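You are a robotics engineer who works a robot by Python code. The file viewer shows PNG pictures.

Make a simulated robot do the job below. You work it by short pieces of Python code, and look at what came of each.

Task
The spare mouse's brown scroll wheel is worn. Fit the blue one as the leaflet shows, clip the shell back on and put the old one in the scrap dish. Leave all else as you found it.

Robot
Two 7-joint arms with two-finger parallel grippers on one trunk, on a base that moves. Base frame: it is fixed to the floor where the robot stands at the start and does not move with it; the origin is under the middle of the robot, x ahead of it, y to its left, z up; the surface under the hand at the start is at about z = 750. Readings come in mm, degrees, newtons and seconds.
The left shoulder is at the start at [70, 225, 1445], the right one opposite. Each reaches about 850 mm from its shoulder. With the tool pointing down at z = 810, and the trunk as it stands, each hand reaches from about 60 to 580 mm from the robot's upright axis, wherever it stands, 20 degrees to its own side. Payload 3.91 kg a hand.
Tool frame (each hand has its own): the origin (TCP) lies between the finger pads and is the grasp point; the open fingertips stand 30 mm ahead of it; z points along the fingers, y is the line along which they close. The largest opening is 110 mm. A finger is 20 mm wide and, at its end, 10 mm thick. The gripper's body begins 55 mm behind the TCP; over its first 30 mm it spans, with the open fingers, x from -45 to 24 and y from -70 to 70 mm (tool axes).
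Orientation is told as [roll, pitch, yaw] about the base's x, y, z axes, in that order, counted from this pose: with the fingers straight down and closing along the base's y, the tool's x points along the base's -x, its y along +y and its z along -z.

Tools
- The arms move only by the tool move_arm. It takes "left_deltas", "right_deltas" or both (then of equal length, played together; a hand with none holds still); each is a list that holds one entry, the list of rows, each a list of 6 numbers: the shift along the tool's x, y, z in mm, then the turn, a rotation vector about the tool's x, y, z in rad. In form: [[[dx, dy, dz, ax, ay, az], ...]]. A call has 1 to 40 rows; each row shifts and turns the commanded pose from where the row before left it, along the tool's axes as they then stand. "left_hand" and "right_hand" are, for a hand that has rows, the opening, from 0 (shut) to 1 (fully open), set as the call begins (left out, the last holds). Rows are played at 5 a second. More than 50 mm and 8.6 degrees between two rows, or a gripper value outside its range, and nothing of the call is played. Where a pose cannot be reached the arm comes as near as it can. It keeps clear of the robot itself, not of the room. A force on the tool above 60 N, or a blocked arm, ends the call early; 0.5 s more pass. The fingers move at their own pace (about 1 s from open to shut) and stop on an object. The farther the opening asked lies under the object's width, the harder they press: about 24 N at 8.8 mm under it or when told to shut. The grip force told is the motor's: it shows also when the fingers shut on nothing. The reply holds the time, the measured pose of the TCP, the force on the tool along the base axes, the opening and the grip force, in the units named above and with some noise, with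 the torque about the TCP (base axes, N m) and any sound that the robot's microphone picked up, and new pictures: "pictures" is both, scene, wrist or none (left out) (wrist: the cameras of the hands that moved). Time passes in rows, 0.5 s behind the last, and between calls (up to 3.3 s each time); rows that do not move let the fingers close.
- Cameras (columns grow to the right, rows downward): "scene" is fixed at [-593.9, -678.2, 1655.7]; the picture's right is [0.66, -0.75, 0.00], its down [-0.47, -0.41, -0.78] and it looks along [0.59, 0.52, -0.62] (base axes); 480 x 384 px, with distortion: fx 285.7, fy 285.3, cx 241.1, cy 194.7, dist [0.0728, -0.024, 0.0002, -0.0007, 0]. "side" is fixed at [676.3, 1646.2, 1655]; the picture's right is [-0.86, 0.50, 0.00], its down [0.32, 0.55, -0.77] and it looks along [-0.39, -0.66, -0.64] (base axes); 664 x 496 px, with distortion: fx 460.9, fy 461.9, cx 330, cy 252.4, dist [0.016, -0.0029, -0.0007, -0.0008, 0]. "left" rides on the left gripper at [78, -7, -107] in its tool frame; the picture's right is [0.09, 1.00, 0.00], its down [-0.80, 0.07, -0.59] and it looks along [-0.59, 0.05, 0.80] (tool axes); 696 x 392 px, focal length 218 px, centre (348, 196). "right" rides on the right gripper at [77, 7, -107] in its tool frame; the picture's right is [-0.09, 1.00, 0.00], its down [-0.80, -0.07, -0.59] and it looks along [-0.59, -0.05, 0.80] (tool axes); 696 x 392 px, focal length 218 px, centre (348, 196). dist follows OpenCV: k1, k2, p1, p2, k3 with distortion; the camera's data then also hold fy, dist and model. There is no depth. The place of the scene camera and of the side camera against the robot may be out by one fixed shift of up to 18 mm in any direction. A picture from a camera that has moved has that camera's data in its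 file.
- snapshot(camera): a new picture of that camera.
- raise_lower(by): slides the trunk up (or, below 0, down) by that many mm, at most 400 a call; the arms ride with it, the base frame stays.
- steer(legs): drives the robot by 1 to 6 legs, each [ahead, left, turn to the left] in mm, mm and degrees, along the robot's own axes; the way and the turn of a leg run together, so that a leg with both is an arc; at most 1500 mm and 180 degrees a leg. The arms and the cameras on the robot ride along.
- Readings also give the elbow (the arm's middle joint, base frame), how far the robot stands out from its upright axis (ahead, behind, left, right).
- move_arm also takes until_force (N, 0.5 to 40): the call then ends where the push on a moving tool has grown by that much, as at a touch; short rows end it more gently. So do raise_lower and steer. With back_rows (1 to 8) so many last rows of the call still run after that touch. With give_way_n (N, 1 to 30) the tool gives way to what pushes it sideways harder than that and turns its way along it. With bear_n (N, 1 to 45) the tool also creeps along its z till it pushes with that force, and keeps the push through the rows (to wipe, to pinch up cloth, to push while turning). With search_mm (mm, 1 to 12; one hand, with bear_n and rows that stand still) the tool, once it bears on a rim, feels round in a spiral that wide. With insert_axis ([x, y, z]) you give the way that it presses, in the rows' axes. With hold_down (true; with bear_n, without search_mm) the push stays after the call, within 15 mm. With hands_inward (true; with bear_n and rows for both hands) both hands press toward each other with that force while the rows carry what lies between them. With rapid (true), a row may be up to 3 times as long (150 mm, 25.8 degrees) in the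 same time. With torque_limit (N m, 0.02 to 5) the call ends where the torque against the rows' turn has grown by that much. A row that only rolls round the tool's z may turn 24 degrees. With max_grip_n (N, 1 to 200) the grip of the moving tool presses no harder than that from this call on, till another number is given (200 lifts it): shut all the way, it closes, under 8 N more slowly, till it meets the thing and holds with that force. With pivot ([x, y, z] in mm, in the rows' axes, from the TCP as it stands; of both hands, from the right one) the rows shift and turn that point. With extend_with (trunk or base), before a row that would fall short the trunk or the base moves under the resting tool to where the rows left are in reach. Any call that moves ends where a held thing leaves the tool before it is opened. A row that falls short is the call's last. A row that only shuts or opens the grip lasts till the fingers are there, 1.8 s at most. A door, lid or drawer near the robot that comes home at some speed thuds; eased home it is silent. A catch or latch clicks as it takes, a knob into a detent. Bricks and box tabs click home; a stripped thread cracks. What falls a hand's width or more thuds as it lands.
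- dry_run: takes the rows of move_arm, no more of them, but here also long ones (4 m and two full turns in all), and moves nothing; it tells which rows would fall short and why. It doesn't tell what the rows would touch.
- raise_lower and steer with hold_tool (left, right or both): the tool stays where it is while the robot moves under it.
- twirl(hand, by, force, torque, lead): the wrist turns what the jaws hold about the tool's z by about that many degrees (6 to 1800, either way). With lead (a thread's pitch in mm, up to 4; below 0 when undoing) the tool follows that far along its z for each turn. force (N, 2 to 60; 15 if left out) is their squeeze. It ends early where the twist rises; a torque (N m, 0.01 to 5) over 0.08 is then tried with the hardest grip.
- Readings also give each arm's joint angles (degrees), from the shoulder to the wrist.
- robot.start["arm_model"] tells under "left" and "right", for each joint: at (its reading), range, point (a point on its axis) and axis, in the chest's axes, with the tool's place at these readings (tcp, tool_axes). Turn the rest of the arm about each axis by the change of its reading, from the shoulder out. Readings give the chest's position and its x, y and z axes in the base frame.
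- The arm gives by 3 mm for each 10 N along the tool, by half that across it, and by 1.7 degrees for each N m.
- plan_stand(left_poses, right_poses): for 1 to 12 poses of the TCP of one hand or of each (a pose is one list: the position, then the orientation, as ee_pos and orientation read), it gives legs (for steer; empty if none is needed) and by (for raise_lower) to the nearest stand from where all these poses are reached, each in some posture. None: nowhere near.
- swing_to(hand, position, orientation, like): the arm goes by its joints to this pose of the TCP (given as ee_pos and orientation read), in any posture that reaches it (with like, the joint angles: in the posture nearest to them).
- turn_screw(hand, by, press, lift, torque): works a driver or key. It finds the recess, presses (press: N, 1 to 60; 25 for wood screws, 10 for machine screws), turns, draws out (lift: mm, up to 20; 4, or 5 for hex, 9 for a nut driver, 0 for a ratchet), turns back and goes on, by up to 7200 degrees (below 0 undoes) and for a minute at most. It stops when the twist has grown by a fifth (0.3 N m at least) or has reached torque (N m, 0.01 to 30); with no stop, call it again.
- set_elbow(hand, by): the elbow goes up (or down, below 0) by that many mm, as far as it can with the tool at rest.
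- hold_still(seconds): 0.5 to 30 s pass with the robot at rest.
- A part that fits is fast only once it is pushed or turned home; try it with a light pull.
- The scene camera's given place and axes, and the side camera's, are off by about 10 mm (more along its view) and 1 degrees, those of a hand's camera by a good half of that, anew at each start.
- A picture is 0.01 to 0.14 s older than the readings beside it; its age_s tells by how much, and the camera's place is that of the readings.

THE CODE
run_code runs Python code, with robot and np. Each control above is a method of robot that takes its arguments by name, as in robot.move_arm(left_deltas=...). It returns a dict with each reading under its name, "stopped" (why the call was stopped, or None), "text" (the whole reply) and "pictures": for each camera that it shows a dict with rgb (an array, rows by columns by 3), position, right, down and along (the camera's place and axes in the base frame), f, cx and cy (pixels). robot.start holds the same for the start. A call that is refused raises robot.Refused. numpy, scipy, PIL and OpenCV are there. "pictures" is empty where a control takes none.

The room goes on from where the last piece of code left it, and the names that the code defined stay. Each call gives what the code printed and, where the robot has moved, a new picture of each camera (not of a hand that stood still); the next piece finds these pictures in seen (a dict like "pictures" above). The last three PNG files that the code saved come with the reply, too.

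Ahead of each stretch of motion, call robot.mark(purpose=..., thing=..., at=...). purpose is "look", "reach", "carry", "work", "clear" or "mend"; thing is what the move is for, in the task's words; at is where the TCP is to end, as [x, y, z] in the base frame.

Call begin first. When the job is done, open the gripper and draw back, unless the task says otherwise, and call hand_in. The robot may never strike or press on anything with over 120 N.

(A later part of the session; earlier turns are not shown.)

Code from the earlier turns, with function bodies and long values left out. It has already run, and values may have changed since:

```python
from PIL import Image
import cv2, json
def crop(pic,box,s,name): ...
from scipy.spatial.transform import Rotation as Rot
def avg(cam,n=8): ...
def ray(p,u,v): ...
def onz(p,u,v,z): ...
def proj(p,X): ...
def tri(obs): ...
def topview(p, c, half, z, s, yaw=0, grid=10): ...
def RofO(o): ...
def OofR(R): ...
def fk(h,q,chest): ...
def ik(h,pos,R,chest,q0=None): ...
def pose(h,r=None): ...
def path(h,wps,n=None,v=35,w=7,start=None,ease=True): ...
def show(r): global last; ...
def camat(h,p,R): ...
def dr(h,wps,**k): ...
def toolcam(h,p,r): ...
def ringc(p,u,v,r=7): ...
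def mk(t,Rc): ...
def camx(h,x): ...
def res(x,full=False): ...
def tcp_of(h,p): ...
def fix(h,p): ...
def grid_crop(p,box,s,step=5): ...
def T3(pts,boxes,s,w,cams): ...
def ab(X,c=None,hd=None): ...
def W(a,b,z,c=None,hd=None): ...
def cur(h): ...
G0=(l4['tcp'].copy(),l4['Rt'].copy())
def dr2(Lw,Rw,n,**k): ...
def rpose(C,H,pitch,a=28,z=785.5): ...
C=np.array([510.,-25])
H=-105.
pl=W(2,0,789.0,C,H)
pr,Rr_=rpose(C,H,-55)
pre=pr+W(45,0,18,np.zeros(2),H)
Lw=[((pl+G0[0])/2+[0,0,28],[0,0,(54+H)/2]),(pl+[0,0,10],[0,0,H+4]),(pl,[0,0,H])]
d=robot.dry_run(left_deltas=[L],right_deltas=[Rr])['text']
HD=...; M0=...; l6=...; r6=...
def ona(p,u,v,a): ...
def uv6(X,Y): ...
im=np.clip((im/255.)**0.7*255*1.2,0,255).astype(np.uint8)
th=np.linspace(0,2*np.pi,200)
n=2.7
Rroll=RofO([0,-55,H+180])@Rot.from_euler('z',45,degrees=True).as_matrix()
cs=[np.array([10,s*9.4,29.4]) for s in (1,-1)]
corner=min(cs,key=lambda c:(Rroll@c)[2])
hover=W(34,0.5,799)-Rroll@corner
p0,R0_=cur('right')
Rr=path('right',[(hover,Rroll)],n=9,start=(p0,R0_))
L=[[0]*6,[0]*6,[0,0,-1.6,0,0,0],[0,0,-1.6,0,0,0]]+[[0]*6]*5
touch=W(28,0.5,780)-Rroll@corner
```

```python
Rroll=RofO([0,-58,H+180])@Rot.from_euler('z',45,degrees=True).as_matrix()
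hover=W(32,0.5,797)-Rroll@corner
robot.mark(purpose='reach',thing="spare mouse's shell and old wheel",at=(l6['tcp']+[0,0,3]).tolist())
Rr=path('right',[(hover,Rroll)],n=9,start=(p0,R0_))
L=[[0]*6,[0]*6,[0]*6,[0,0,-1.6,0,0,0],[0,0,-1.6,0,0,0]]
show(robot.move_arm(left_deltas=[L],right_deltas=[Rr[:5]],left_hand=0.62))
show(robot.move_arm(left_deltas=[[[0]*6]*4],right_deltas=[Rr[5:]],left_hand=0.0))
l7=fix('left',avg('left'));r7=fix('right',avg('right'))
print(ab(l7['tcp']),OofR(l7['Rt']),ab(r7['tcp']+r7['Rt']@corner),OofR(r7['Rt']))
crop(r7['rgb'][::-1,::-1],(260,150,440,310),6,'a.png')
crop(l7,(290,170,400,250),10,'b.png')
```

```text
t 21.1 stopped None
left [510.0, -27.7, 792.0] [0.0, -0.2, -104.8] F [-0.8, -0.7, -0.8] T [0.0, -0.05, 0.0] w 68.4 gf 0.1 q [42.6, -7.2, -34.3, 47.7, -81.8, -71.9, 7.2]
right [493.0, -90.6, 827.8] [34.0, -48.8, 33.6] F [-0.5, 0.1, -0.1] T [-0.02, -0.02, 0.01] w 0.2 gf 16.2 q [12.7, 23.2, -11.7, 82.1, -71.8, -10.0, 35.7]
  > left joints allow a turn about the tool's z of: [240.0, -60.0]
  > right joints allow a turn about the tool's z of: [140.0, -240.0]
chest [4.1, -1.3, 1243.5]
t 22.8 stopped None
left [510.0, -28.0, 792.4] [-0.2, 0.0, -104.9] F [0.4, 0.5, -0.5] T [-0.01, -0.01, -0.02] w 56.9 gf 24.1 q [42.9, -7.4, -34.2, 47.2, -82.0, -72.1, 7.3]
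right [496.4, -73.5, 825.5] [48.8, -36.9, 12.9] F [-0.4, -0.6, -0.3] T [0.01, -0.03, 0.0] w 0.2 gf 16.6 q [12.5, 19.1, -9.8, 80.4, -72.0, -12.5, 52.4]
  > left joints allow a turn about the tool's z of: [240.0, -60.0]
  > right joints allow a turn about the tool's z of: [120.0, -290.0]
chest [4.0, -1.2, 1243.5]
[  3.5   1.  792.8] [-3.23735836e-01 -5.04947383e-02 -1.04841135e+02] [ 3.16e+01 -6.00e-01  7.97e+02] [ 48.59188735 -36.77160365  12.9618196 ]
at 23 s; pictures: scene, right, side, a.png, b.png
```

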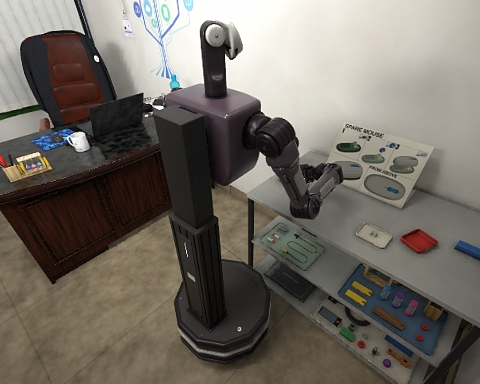

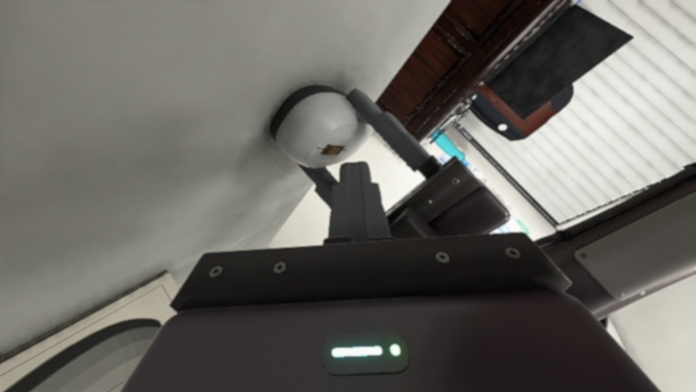

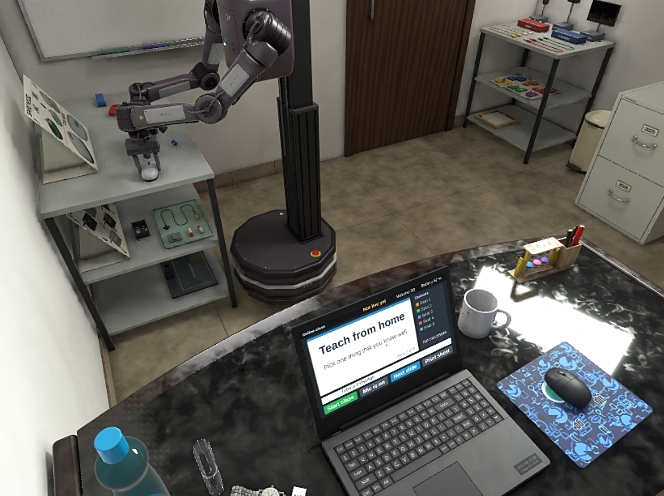

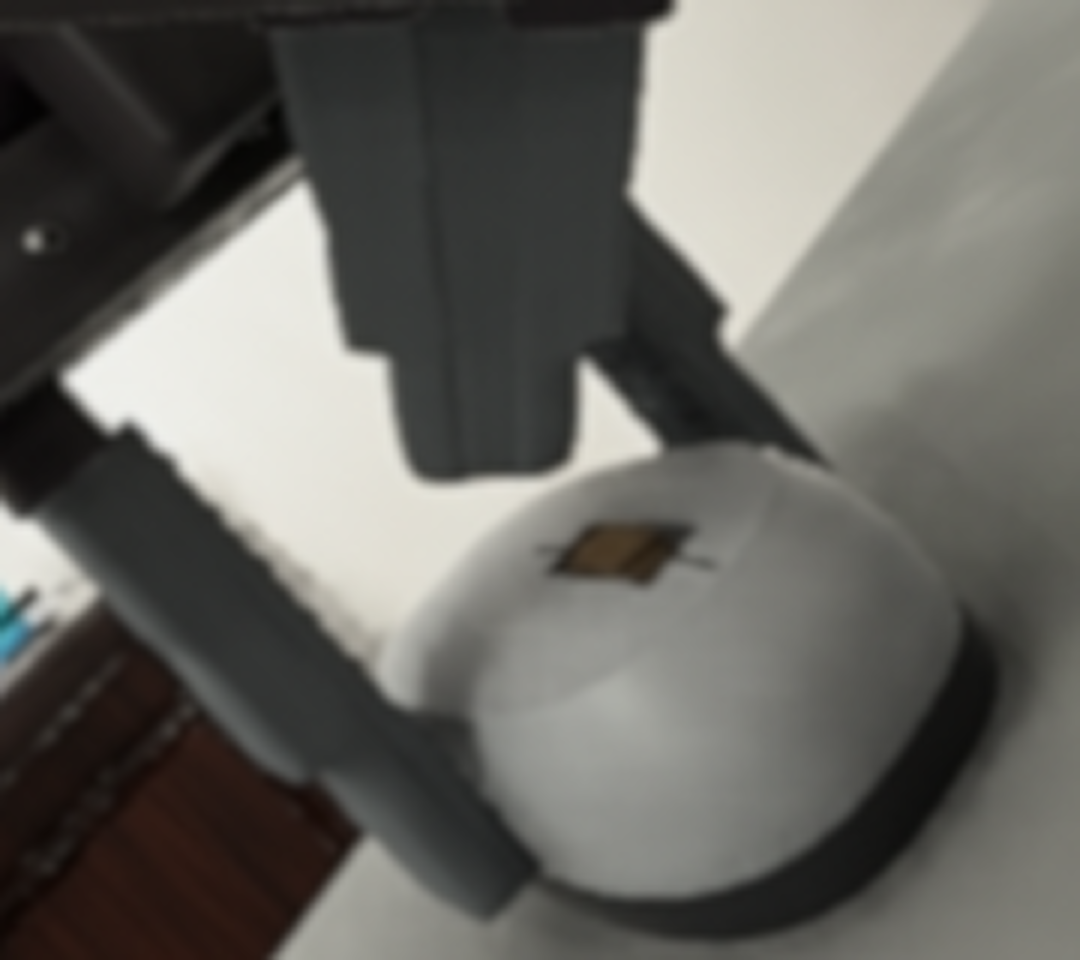

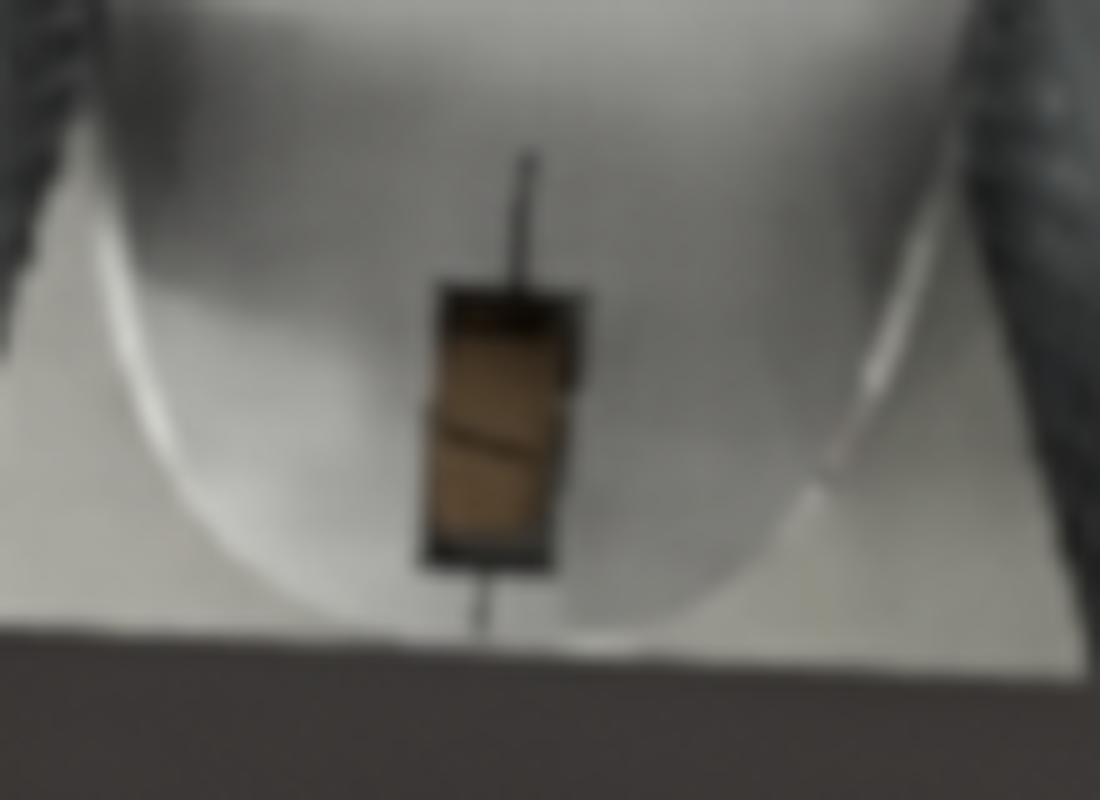

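```python
G1=(l7['tcp'].copy(),l7['Rt'].copy())
robot.mark(purpose='work',thing="spare mouse's shell",at=(G1[0]+[0,0,3]).tolist())
show(robot.move_arm(left_deltas=[[[0,0,-1.5,0,0,0]]*2]))
l8=fix('left',avg('left'));r8=fix('right',avg('right'))
print(ab(l8['tcp']),OofR(l8['Rt']))
crop(r8['rgb'][::-1,::-1],(260,150,440,320),6,'a.png')
```

```text
t 23.6 stopped None
left [509.6, -26.8, 795.5] [-0.2, 0.0, -104.9] F [-0.7, 0.2, -1.5] T [0.0, 0.02, 0.01] w 56.9 gf 23.6 q [43.1, -7.5, -33.7, 47.3, -83.2, -72.4, 8.2]
right [496.5, -73.6, 825.5] [48.8, -36.9, 12.9] F [-0.6, -0.6, -0.8] T [0.04, -0.02, 0.03] w 0.2 gf 16.6 q [12.5, 19.1, -9.8, 80.4, -72.0, -12.5, 52.4]
  > left joints allow a turn about the tool's z of: [240.0, -60.0]
chest [4.2, -1.3, 1243.5]
[  2.1   1.7 796.8] [-2.41342067e-01  1.21915439e-03 -1.04978158e+02]
at 24 s; pictures: scene, left, side, a.png
```

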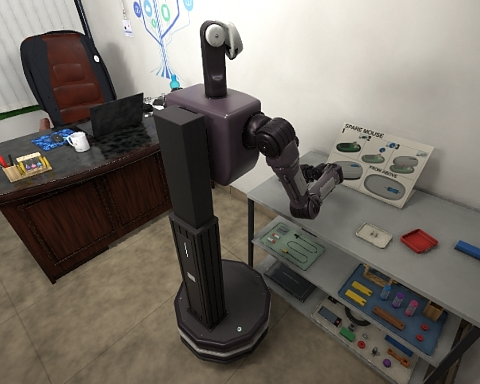

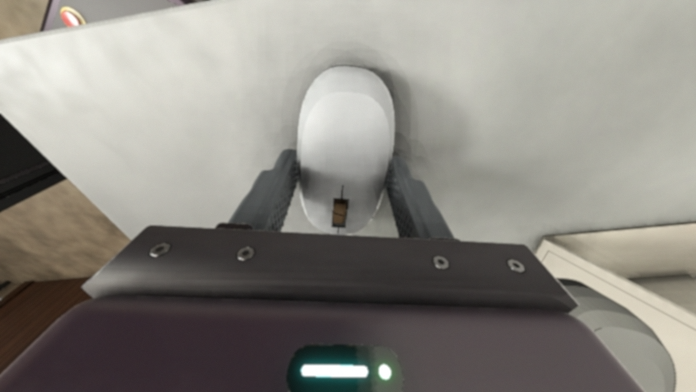

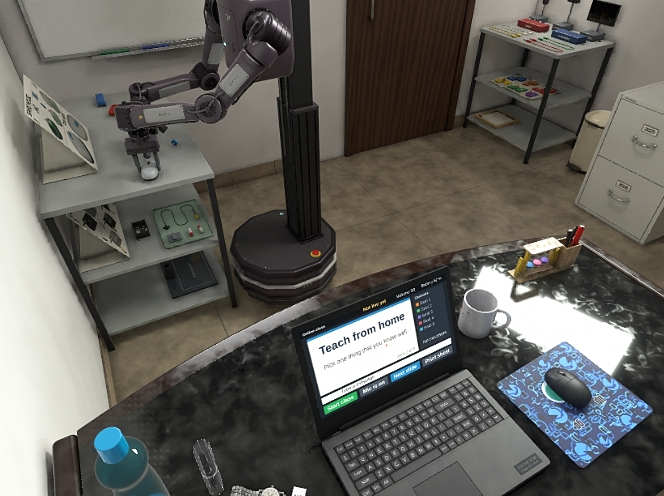

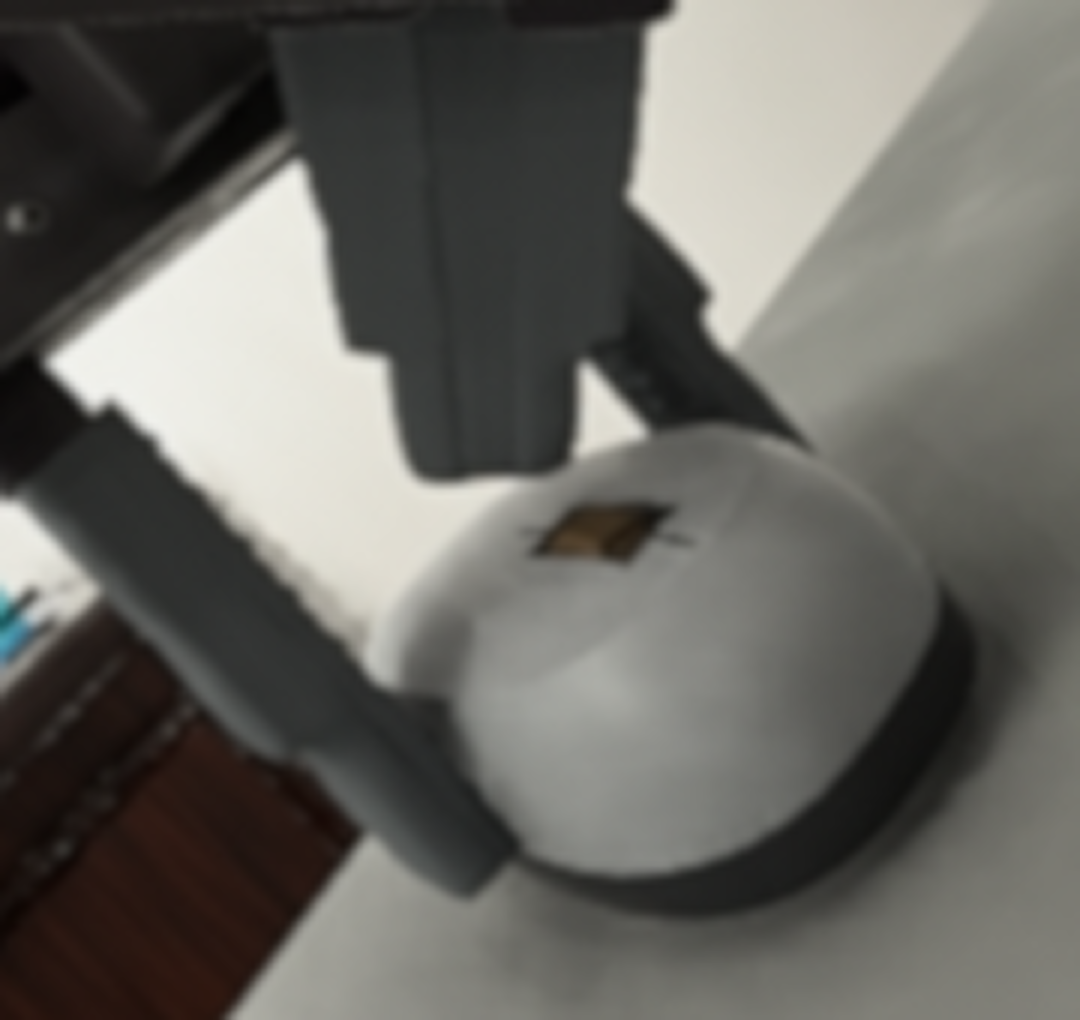

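```python
for nm,a_,b_ in [('tail,b-',(533,555),(590,295)),('nose,b-',(625,565),(553,575)),('nose,b+',(672,505),(418,570)),('tail,b+',(575,505),(435,288))]:
    for bb in [b_]:
        X,e=tri([(r8,*uv6(*a_)),(l8,290+bb[0]/10,170+bb[1]/10)]);print(nm,ab(X),e)
for nm,a_,b_ in [('tail,b-',(533,555),(435,288)),('nose,b-',(625,565),(418,570)),('nose,b+',(672,505),(553,575)),('tail,b+',(575,505),(590,295))]:
    X,e=tri([(r8,*uv6(*a_)),(l8,290+b_[0]/10,170+b_[1]/10)]);print('swap',nm,ab(X),e)
X,e=tri([(r8,*uv6(690,544)),(l8,290+48.0,170+63.5)]);print('line1',ab(X),e)
print('corner',ab(r8['tcp']+r8['Rt']@corner),proj(r8,r8['tcp']+r8['Rt']@corner),uv6(565,462))
def upright(p,target,fov,n=900,name='a.png',marks=[],gain=1.0):
    o=p['position'];z=np.array(target,float)-o;D=np.linalg.norm(z);z/=D
    x=np.cross(z,[0,0,1.]);x/=np.linalg.norm(x);y=np.cross(z,x)
    g=((np.arange(n)+.5)/n-.5)*fov
    X=(o+z*D)[None,None]+g[None,:,None]*x+g[:,None,None]*y
    uv=proj(p,X.reshape(-1,3)).reshape(n,n,2).astype(np.float32)-.5
    im=cv2.remap(p['f32'] if 'f32' in p else p['rgb'].astype(np.float32),uv[...,0],uv[...,1],cv2.INTER_CUBIC)
    im=np.clip(im*gain,0,255).astype(np.uint8)
    c=dict(position=o,right=x,down=y,along=z,f=n*D/fov,cx=n/2,cy=n/2)
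    for m in marks:
        u,v=proj(c,m)[0];cv2.circle(im,(int(u),int(v)),3,(255,0,0),-1)
    if name: Image.fromarray(im).save(name)
    c['rgb']=im
    return c
u8=upright(r8,W(28,1,790),50,gain=1.5,marks=[r8['tcp']+r8['Rt']@corner])
```

```text
tail,b- [ 10.3   1.5 789.1] [array([-3.3,  5.2]), array([-7.2, -3.2])]
nose,b- [ 34.4   0.8 787.6] [array([-3.6,  6.6]), array([-6.7, -3.3])]
nose,b+ [ 3.900e+01 -7.000e-01  7.879e+02] [array([ 2.6, -4.3]), array([4.2, 2.3])]
tail,b+ [1.410e+01 1.000e-01 7.892e+02] [array([ 2.9, -4.1]), array([5.6, 2.6])]
swap tail,b- [ 12.5  -3.7 788.9] [array([-0.3,  0.4]), array([-0.5, -0.2])]
swap nose,b- [ 37.   -4.4 787.6] [array([-0.7,  1.1]), array([-1.1, -0.5])]
swap nose,b+ [ 36.5   4.8 787.8] [array([-0.5,  1.1]), array([-1. , -0.6])]
swap tail,b+ [ 12.    5.5 789.1] [array([-0.4,  0.6]), array([-0.9, -0.4])]
line1 [ 44.1  -0.  786.2] [array([-0.7,  1.4]), array([-1.2, -0.7])]
corner [ 3.17e+01 -5.00e-01  7.97e+02] [[340.25973796 162.81089268]] (341.8333333333333, 165.0)
at 24 s; pictures: a.png
```

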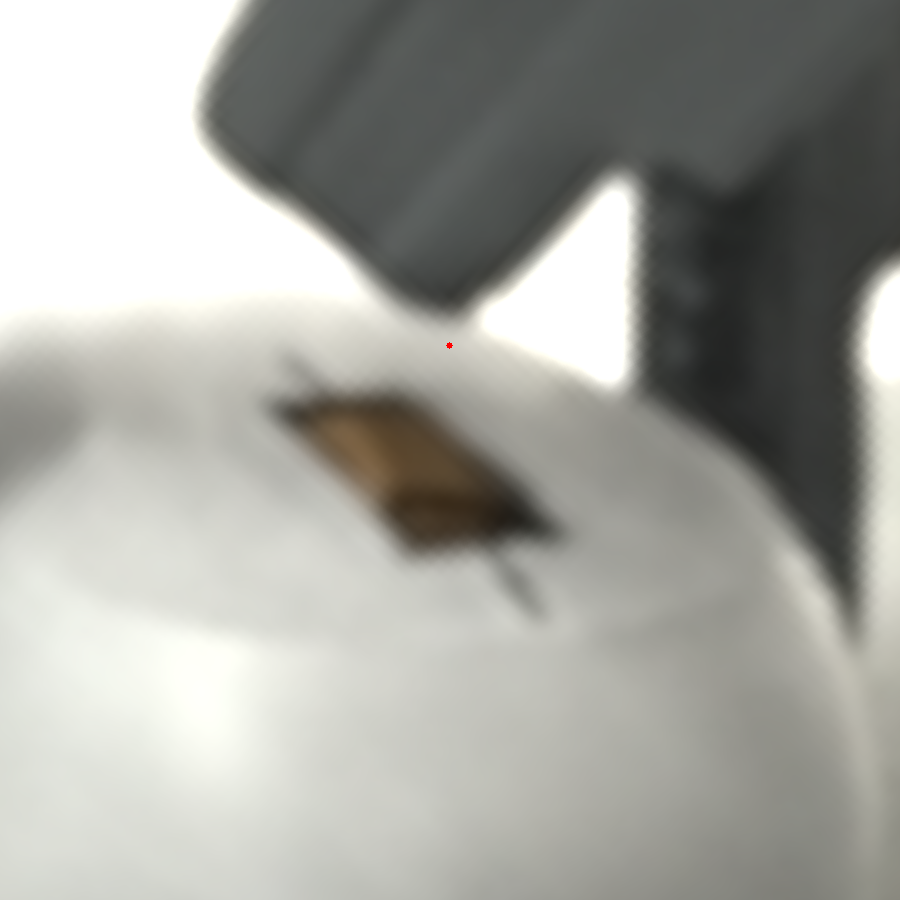

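```python
def shift(h,dw,n=1,R=None):
    R=cur(h)[1] if R is None else R
    return [np.r_[R.T@np.array(dw,float)/n,0,0,0].tolist()]*n
def dW(a,b,z): return W(a,b,z,np.zeros(2))
robot.mark(purpose='reach',thing='old brown wheel',at=(W(25.5,0,785)-Rroll@corner).tolist())
c=r8['tcp']+r8['Rt']@corner
show(robot.move_arm(left_deltas=[[[0,0,1.25,0,0,0]]*2+[[0]*6]],right_deltas=[shift('right',W(25.5,0.1,788.5)-c,3)]))
l9=fix('left',avg('left'));r9=fix('right',avg('right'))
print(ab(l9['tcp']),OofR(l9['Rt']),ab(r9['tcp']+r9['Rt']@corner))
u9=upright(r9,W(25.5,0,786),50,gain=1.5,marks=[r9['tcp']+r9['Rt']@corner])
crop(l9,(290,170,400,250),10,'b.png')
```

```text
t 24.5 stopped None
left [509.6, -27.1, 793.5] [-0.2, 0.0, -104.9] F [1.0, -0.2, -0.8] T [-0.01, -0.01, 0.0] w 56.9 gf 23.7 q [42.9, -7.4, -34.1, 47.2, -82.3, -72.2, 7.6]
right [498.7, -68.0, 816.8] [48.8, -36.9, 12.9] F [-0.2, 0.3, 0.2] T [0.02, 0.04, 0.0] w 0.2 gf 17.1 q [13.1, 18.4, -10.7, 78.4, -70.8, -12.5, 51.0]
  > left joints allow a turn about the tool's z of: [240.0, -60.0]
  > right joints allow a turn about the tool's z of: [130.0, -290.0]
chest [4.2, -1.2, 1243.5]
[  3.7   0.8 792.6] [-2.27130780e-01 -2.60131427e-02 -1.04958895e+02] [ 26.7  -0.8 790. ]
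at 25 s; pictures: scene, right, side, a.png, b.png
```

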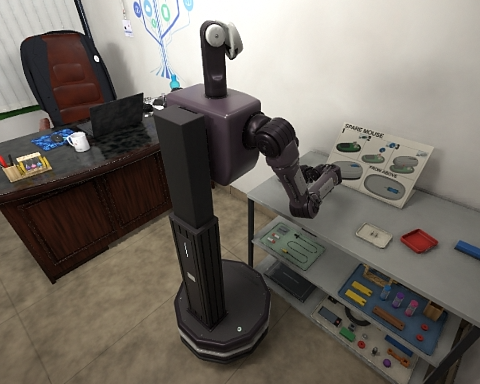

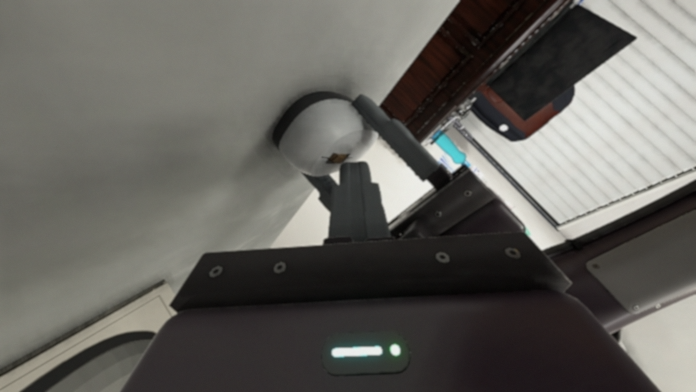

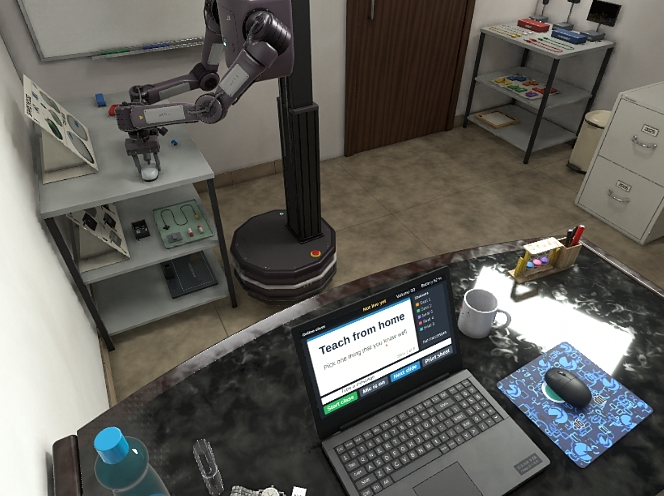

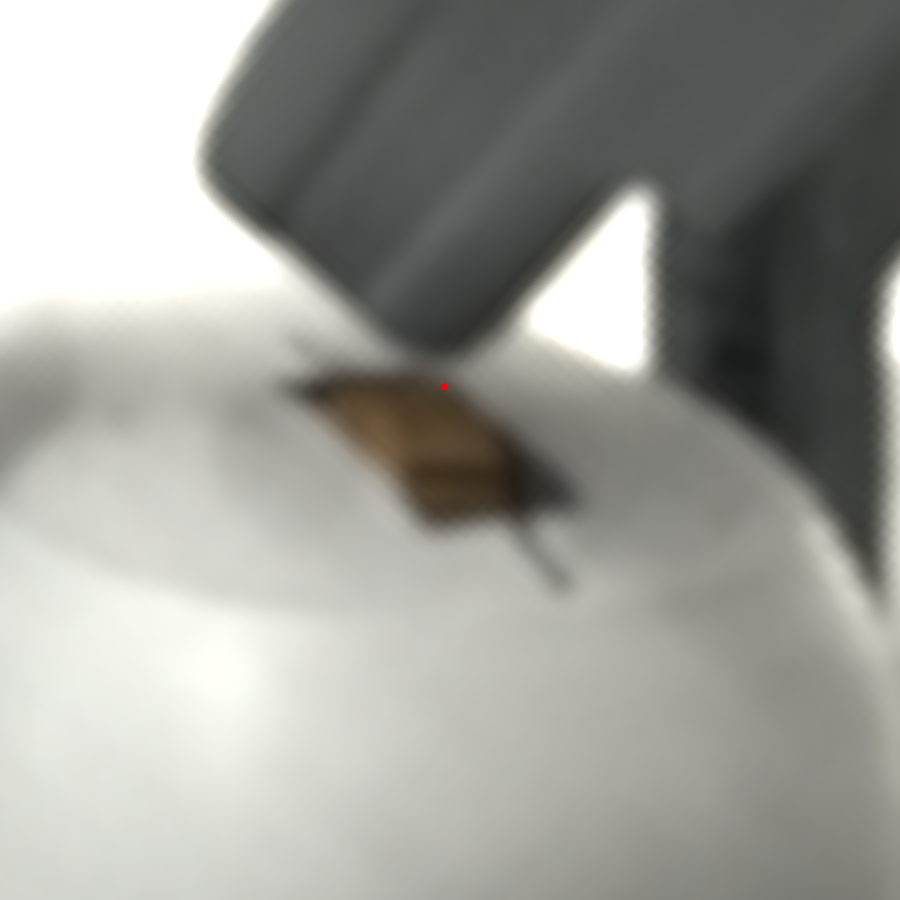

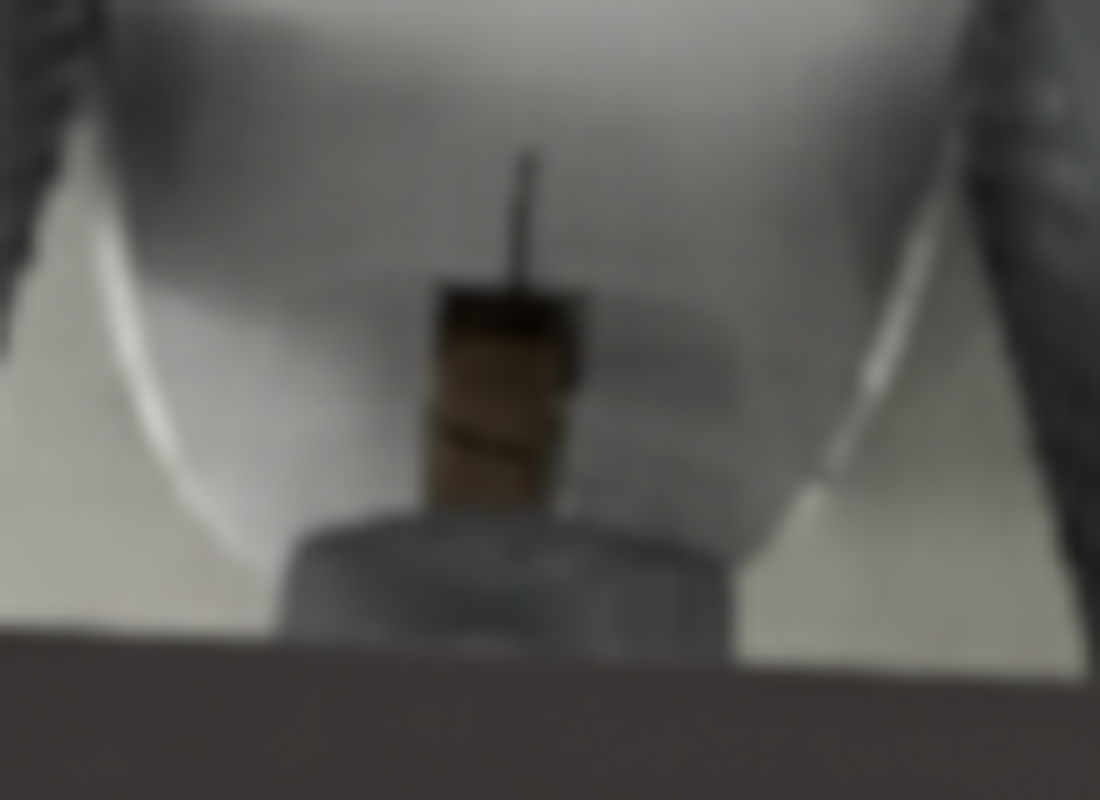

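```python
robot.mark(purpose='work',thing='old brown wheel (hold the base down)',at=(W(25.5,0,783)-Rroll@corner).tolist())
rows=shift('right',dW(0,-0.6,-2),1,Rroll)+shift('right',dW(0,0,-4),4,Rroll)+[[0]*6]*2
show(robot.move_arm(right_deltas=[rows]))
l10=fix('left',avg('left'));r10=fix('right',avg('right'))
print(ab(l10['tcp']),OofR(l10['Rt']),ab(r10['tcp']+r10['Rt']@corner))
u=upright(r10,W(25.5,0,786),50,gain=1.5,marks=[r10['tcp']+r10['Rt']@corner])
crop(l10,(290,170,400,250),10,'b.png')
```

```text
t 26.0 stopped None
left [509.5, -26.9, 791.7] [-0.2, 0.0, -104.7] F [0.7, 1.1, -3.2] T [-0.01, -0.06, 0.03] w 56.9 gf 24.0 q [42.9, -7.3, -34.3, 47.2, -81.8, -72.0, 7.2]
right [498.4, -69.2, 814.5] [49.2, -37.2, 12.7] F [-1.1, -0.5, 10.8] T [0.14, 0.02, 0.04] w 0.2 gf 16.8 q [13.1, 18.3, -10.8, 77.6, -70.6, -11.7, 50.0]
  > right joints allow a turn about the tool's z of: [130.0, -290.0]
chest [3.3, -1.1, 1243.3]
[  3.3   0.8 792.7] [-1.73142889e-01  3.35776071e-02 -1.04780584e+02] [ 26.7  -0.9 787.4]
at 26 s; pictures: scene, side, a.png, b.png
```

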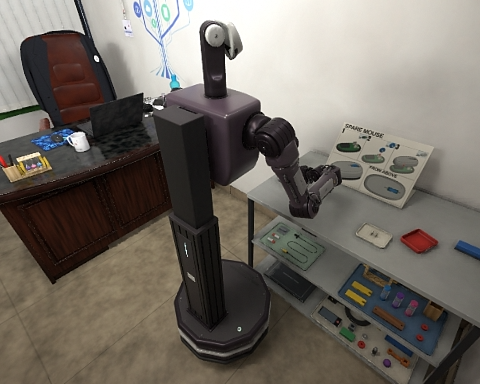

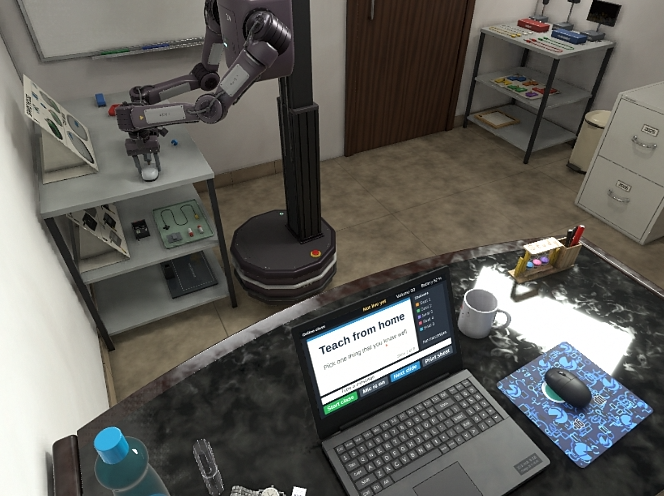

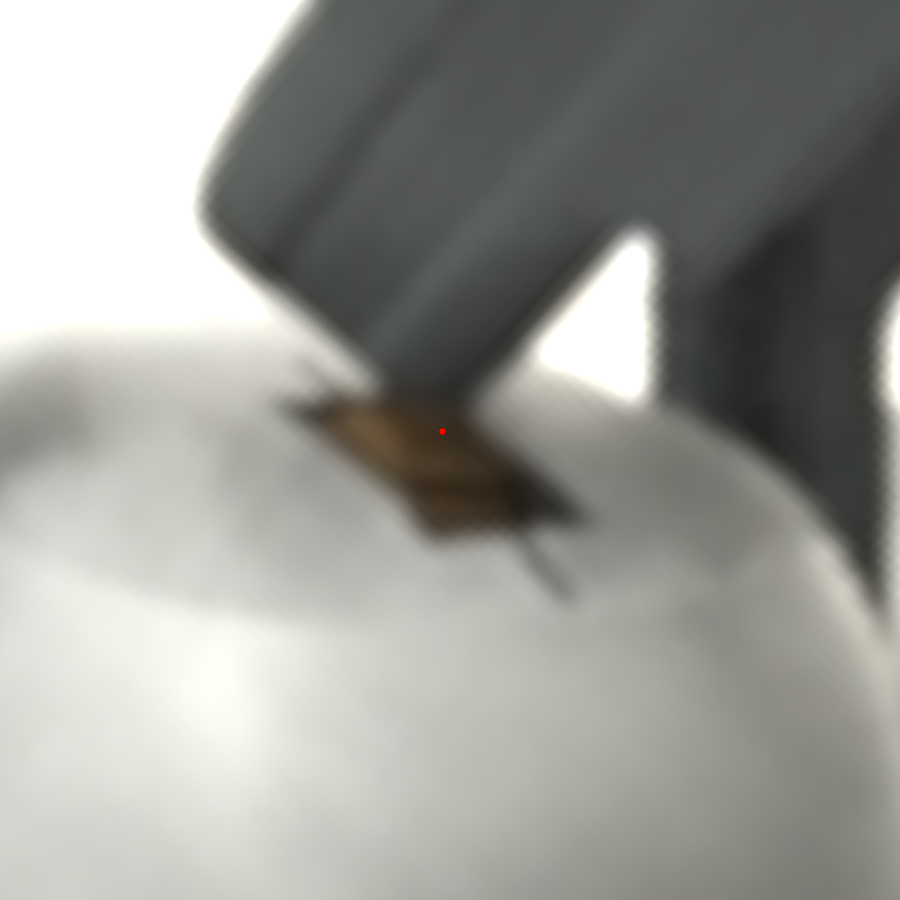

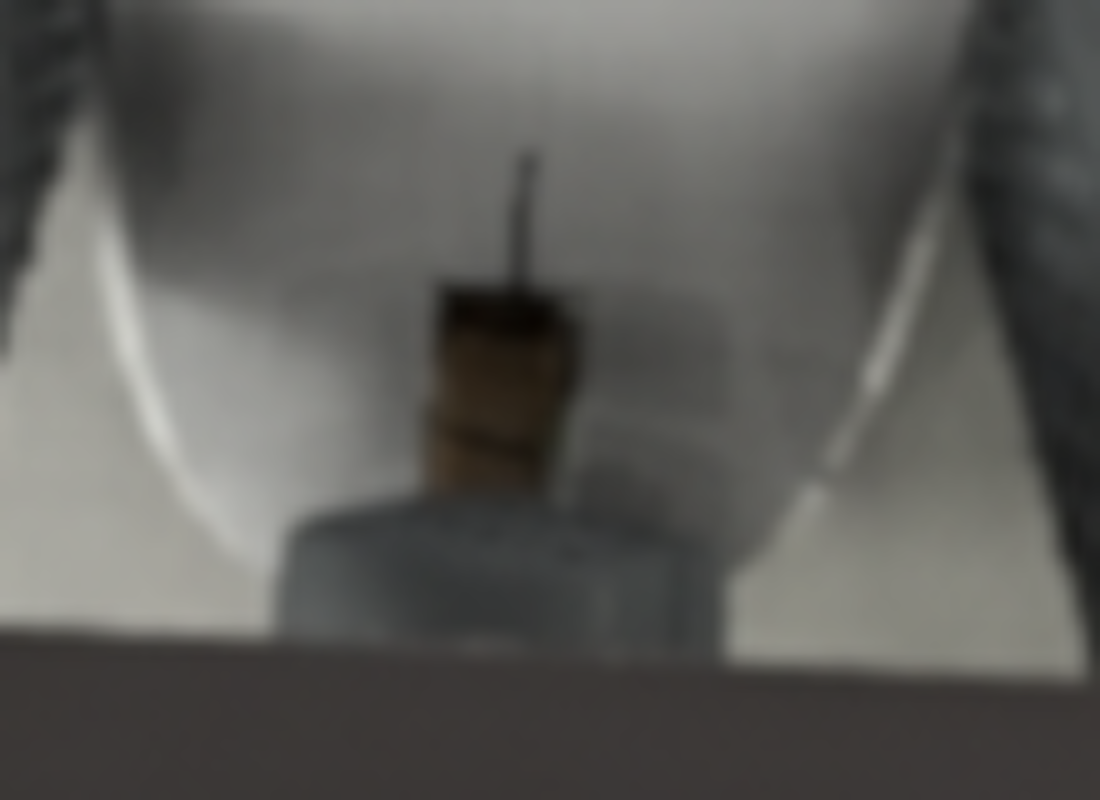

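```python
robot.mark(purpose='work',thing="spare mouse's shell (unclip)",at=(G1[0]+[0,0,4]).tolist())
Rr=shift('right',dW(0,0,-2.4),2,Rroll)+[[0]*6]*3
L=[[0]*6]+[[0,0,-1,0,0,0]]*2+[[0]*6]*2
show(robot.move_arm(left_deltas=[L],right_deltas=[Rr]))
l11=fix('left',avg('left'));r11=fix('right',avg('right'))
print(ab(l11['tcp']),OofR(l11['Rt']),ab(r11['tcp']+r11['Rt']@corner))
u=upright(r11,W(25.5,0,772),90,gain=1.5,marks=[r11['tcp']+r11['Rt']@corner])
crop(l11,(290,170,400,250),10,'b.png')
```

```text
t 27.9 stopped None
left [510.1, -27.2, 796.7] [-0.2, 0.0, -104.9] F [-0.9, -0.6, -0.7] T [0.01, -0.03, 0.01] w 56.9 gf 24.0 q [43.4, -7.6, -33.9, 46.7, -82.5, -72.1, 7.5]
right [498.2, -68.7, 814.7] [49.5, -37.5, 12.6] F [-2.8, -1.0, 13.9] T [0.23, 0.02, 0.04] w 0.2 gf 16.6 q [13.4, 18.2, -10.9, 76.9, -70.5, -11.4, 49.6]
  > left joints allow a turn about the tool's z of: [240.0, -60.0]
  > right joints allow a turn about the tool's z of: [130.0, -290.0]
  > heard: pop
chest [4.1, -1.3, 1243.8]
[  2.6   2.4 796.3] [-1.30685308e-01  1.87386972e-02 -1.05024640e+02] [ 2.580e+01 -1.000e-01  7.883e+02]
at 28 s; pictures: scene, left, side, a.png, b.png
```

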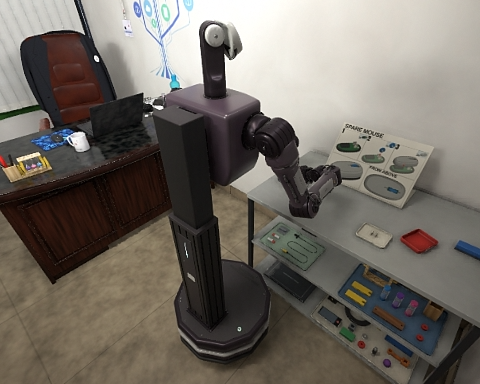

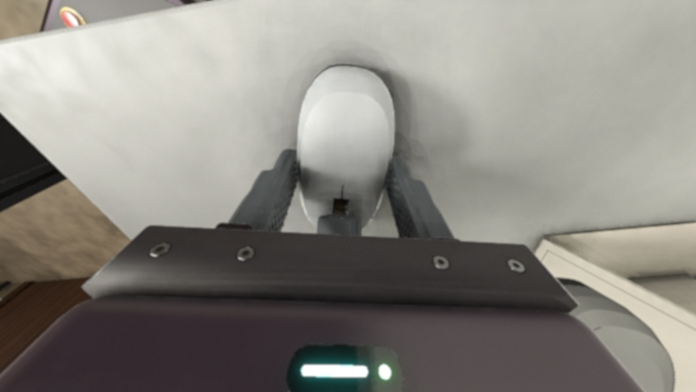

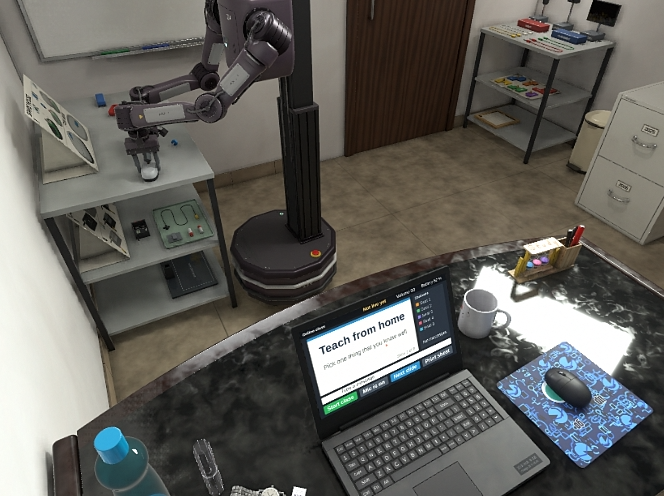

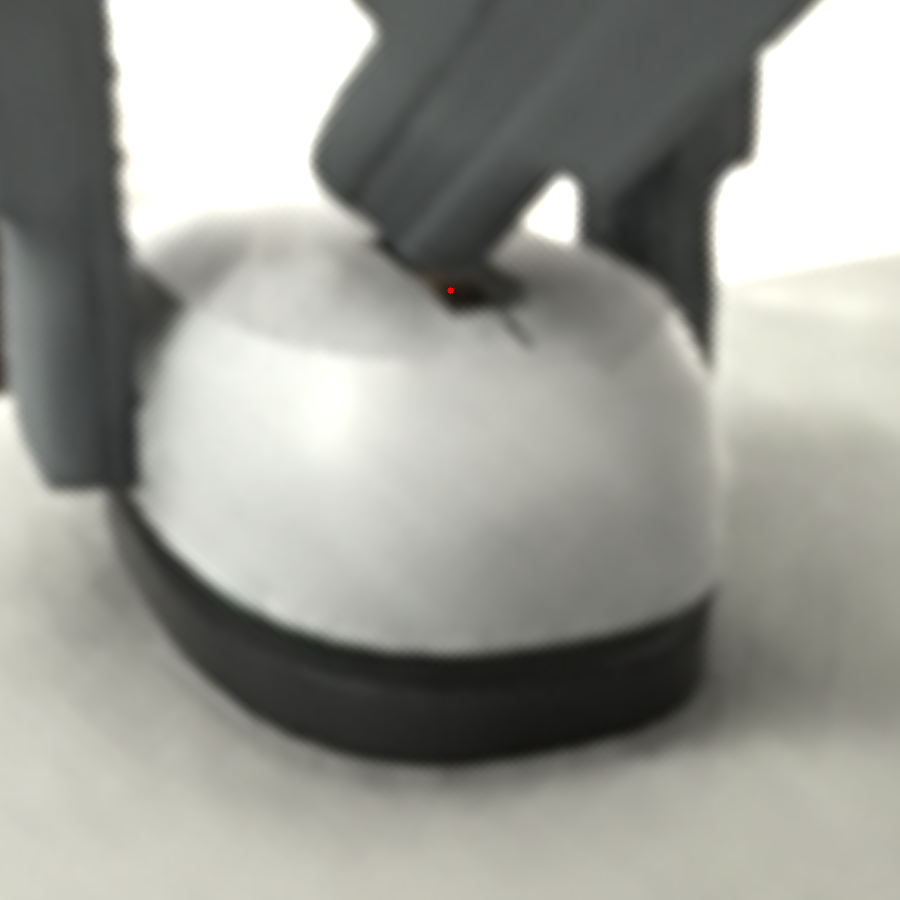

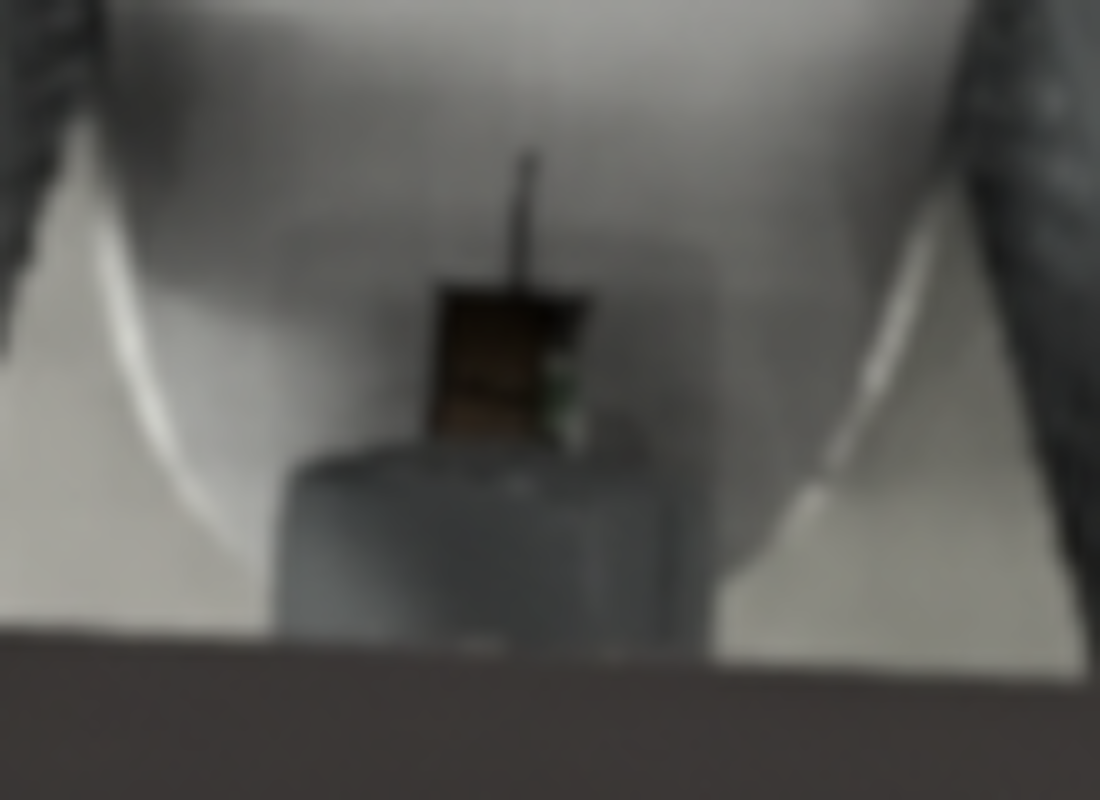

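```python
robot.mark(purpose='carry',thing="spare mouse's shell",at=(G1[0]+[0,0,50]).tolist())
p0,R0_=cur('right')
Rb=RofO([0,-45,H+180])@Rot.from_euler('z',55,degrees=True).as_matrix()
Rr=shift('right',dW(2,0,8),1,Rroll)+shift('right',dW(10,0,10),1,Rroll)
st=(p0+dW(12,0,13),Rroll)
Rr+=path('right',[(W(80,0,825)-Rb@corner,Rb)],n=6,start=st)
L=[[0]*6]*2+[[0,0,-d,0,0,0] for d in (2,4,7,11,13,9)]
print(robot.dry_run(left_deltas=[L],right_deltas=[Rr])['text'])
show(robot.move_arm(left_deltas=[L],right_deltas=[Rr]))
l12=fix('left',avg('left'));r12=fix('right',avg('right'))
print(ab(l12['tcp']),OofR(l12['Rt']),ab(r12['position']))
u=upright(r12,W(10,0,772),120,gain=1.3)
crop(l12,(250,20,450,240),4,'b.png')
```

```text
every row is in reach
t 32.0 stopped None
left [509.7, -27.4, 840.3] [-0.2, 0.0, -104.9] F [-0.4, -0.6, 0.4] T [-0.01, 0.01, 0.0] w 56.9 gf 23.8 q [86.7, -1.5, -114.6, 64.4, -66.3, 7.3, 53.3]
right [488.6, -113.4, 851.6] [39.5, -24.0, 11.6] F [-0.9, 0.0, 0.1] T [0.02, -0.01, -0.02] w 0.2 gf 16.5 q [17.2, 31.1, -18.0, 91.2, -74.2, -16.0, 78.9]
  > left joints allow a turn about the tool's z of: [250.0, -130.0]
  > right joints allow a turn about the tool's z of: [90.0, -270.0]
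chest [5.6, -1.1, 1244.4]
[  3.8   0.9 840.2] [-2.39537959e-01  6.36637054e-02 -1.04972336e+02] [195.7 -62.9 894.3]
at 32 s; pictures: scene, right, left, side, a.png, b.png
```

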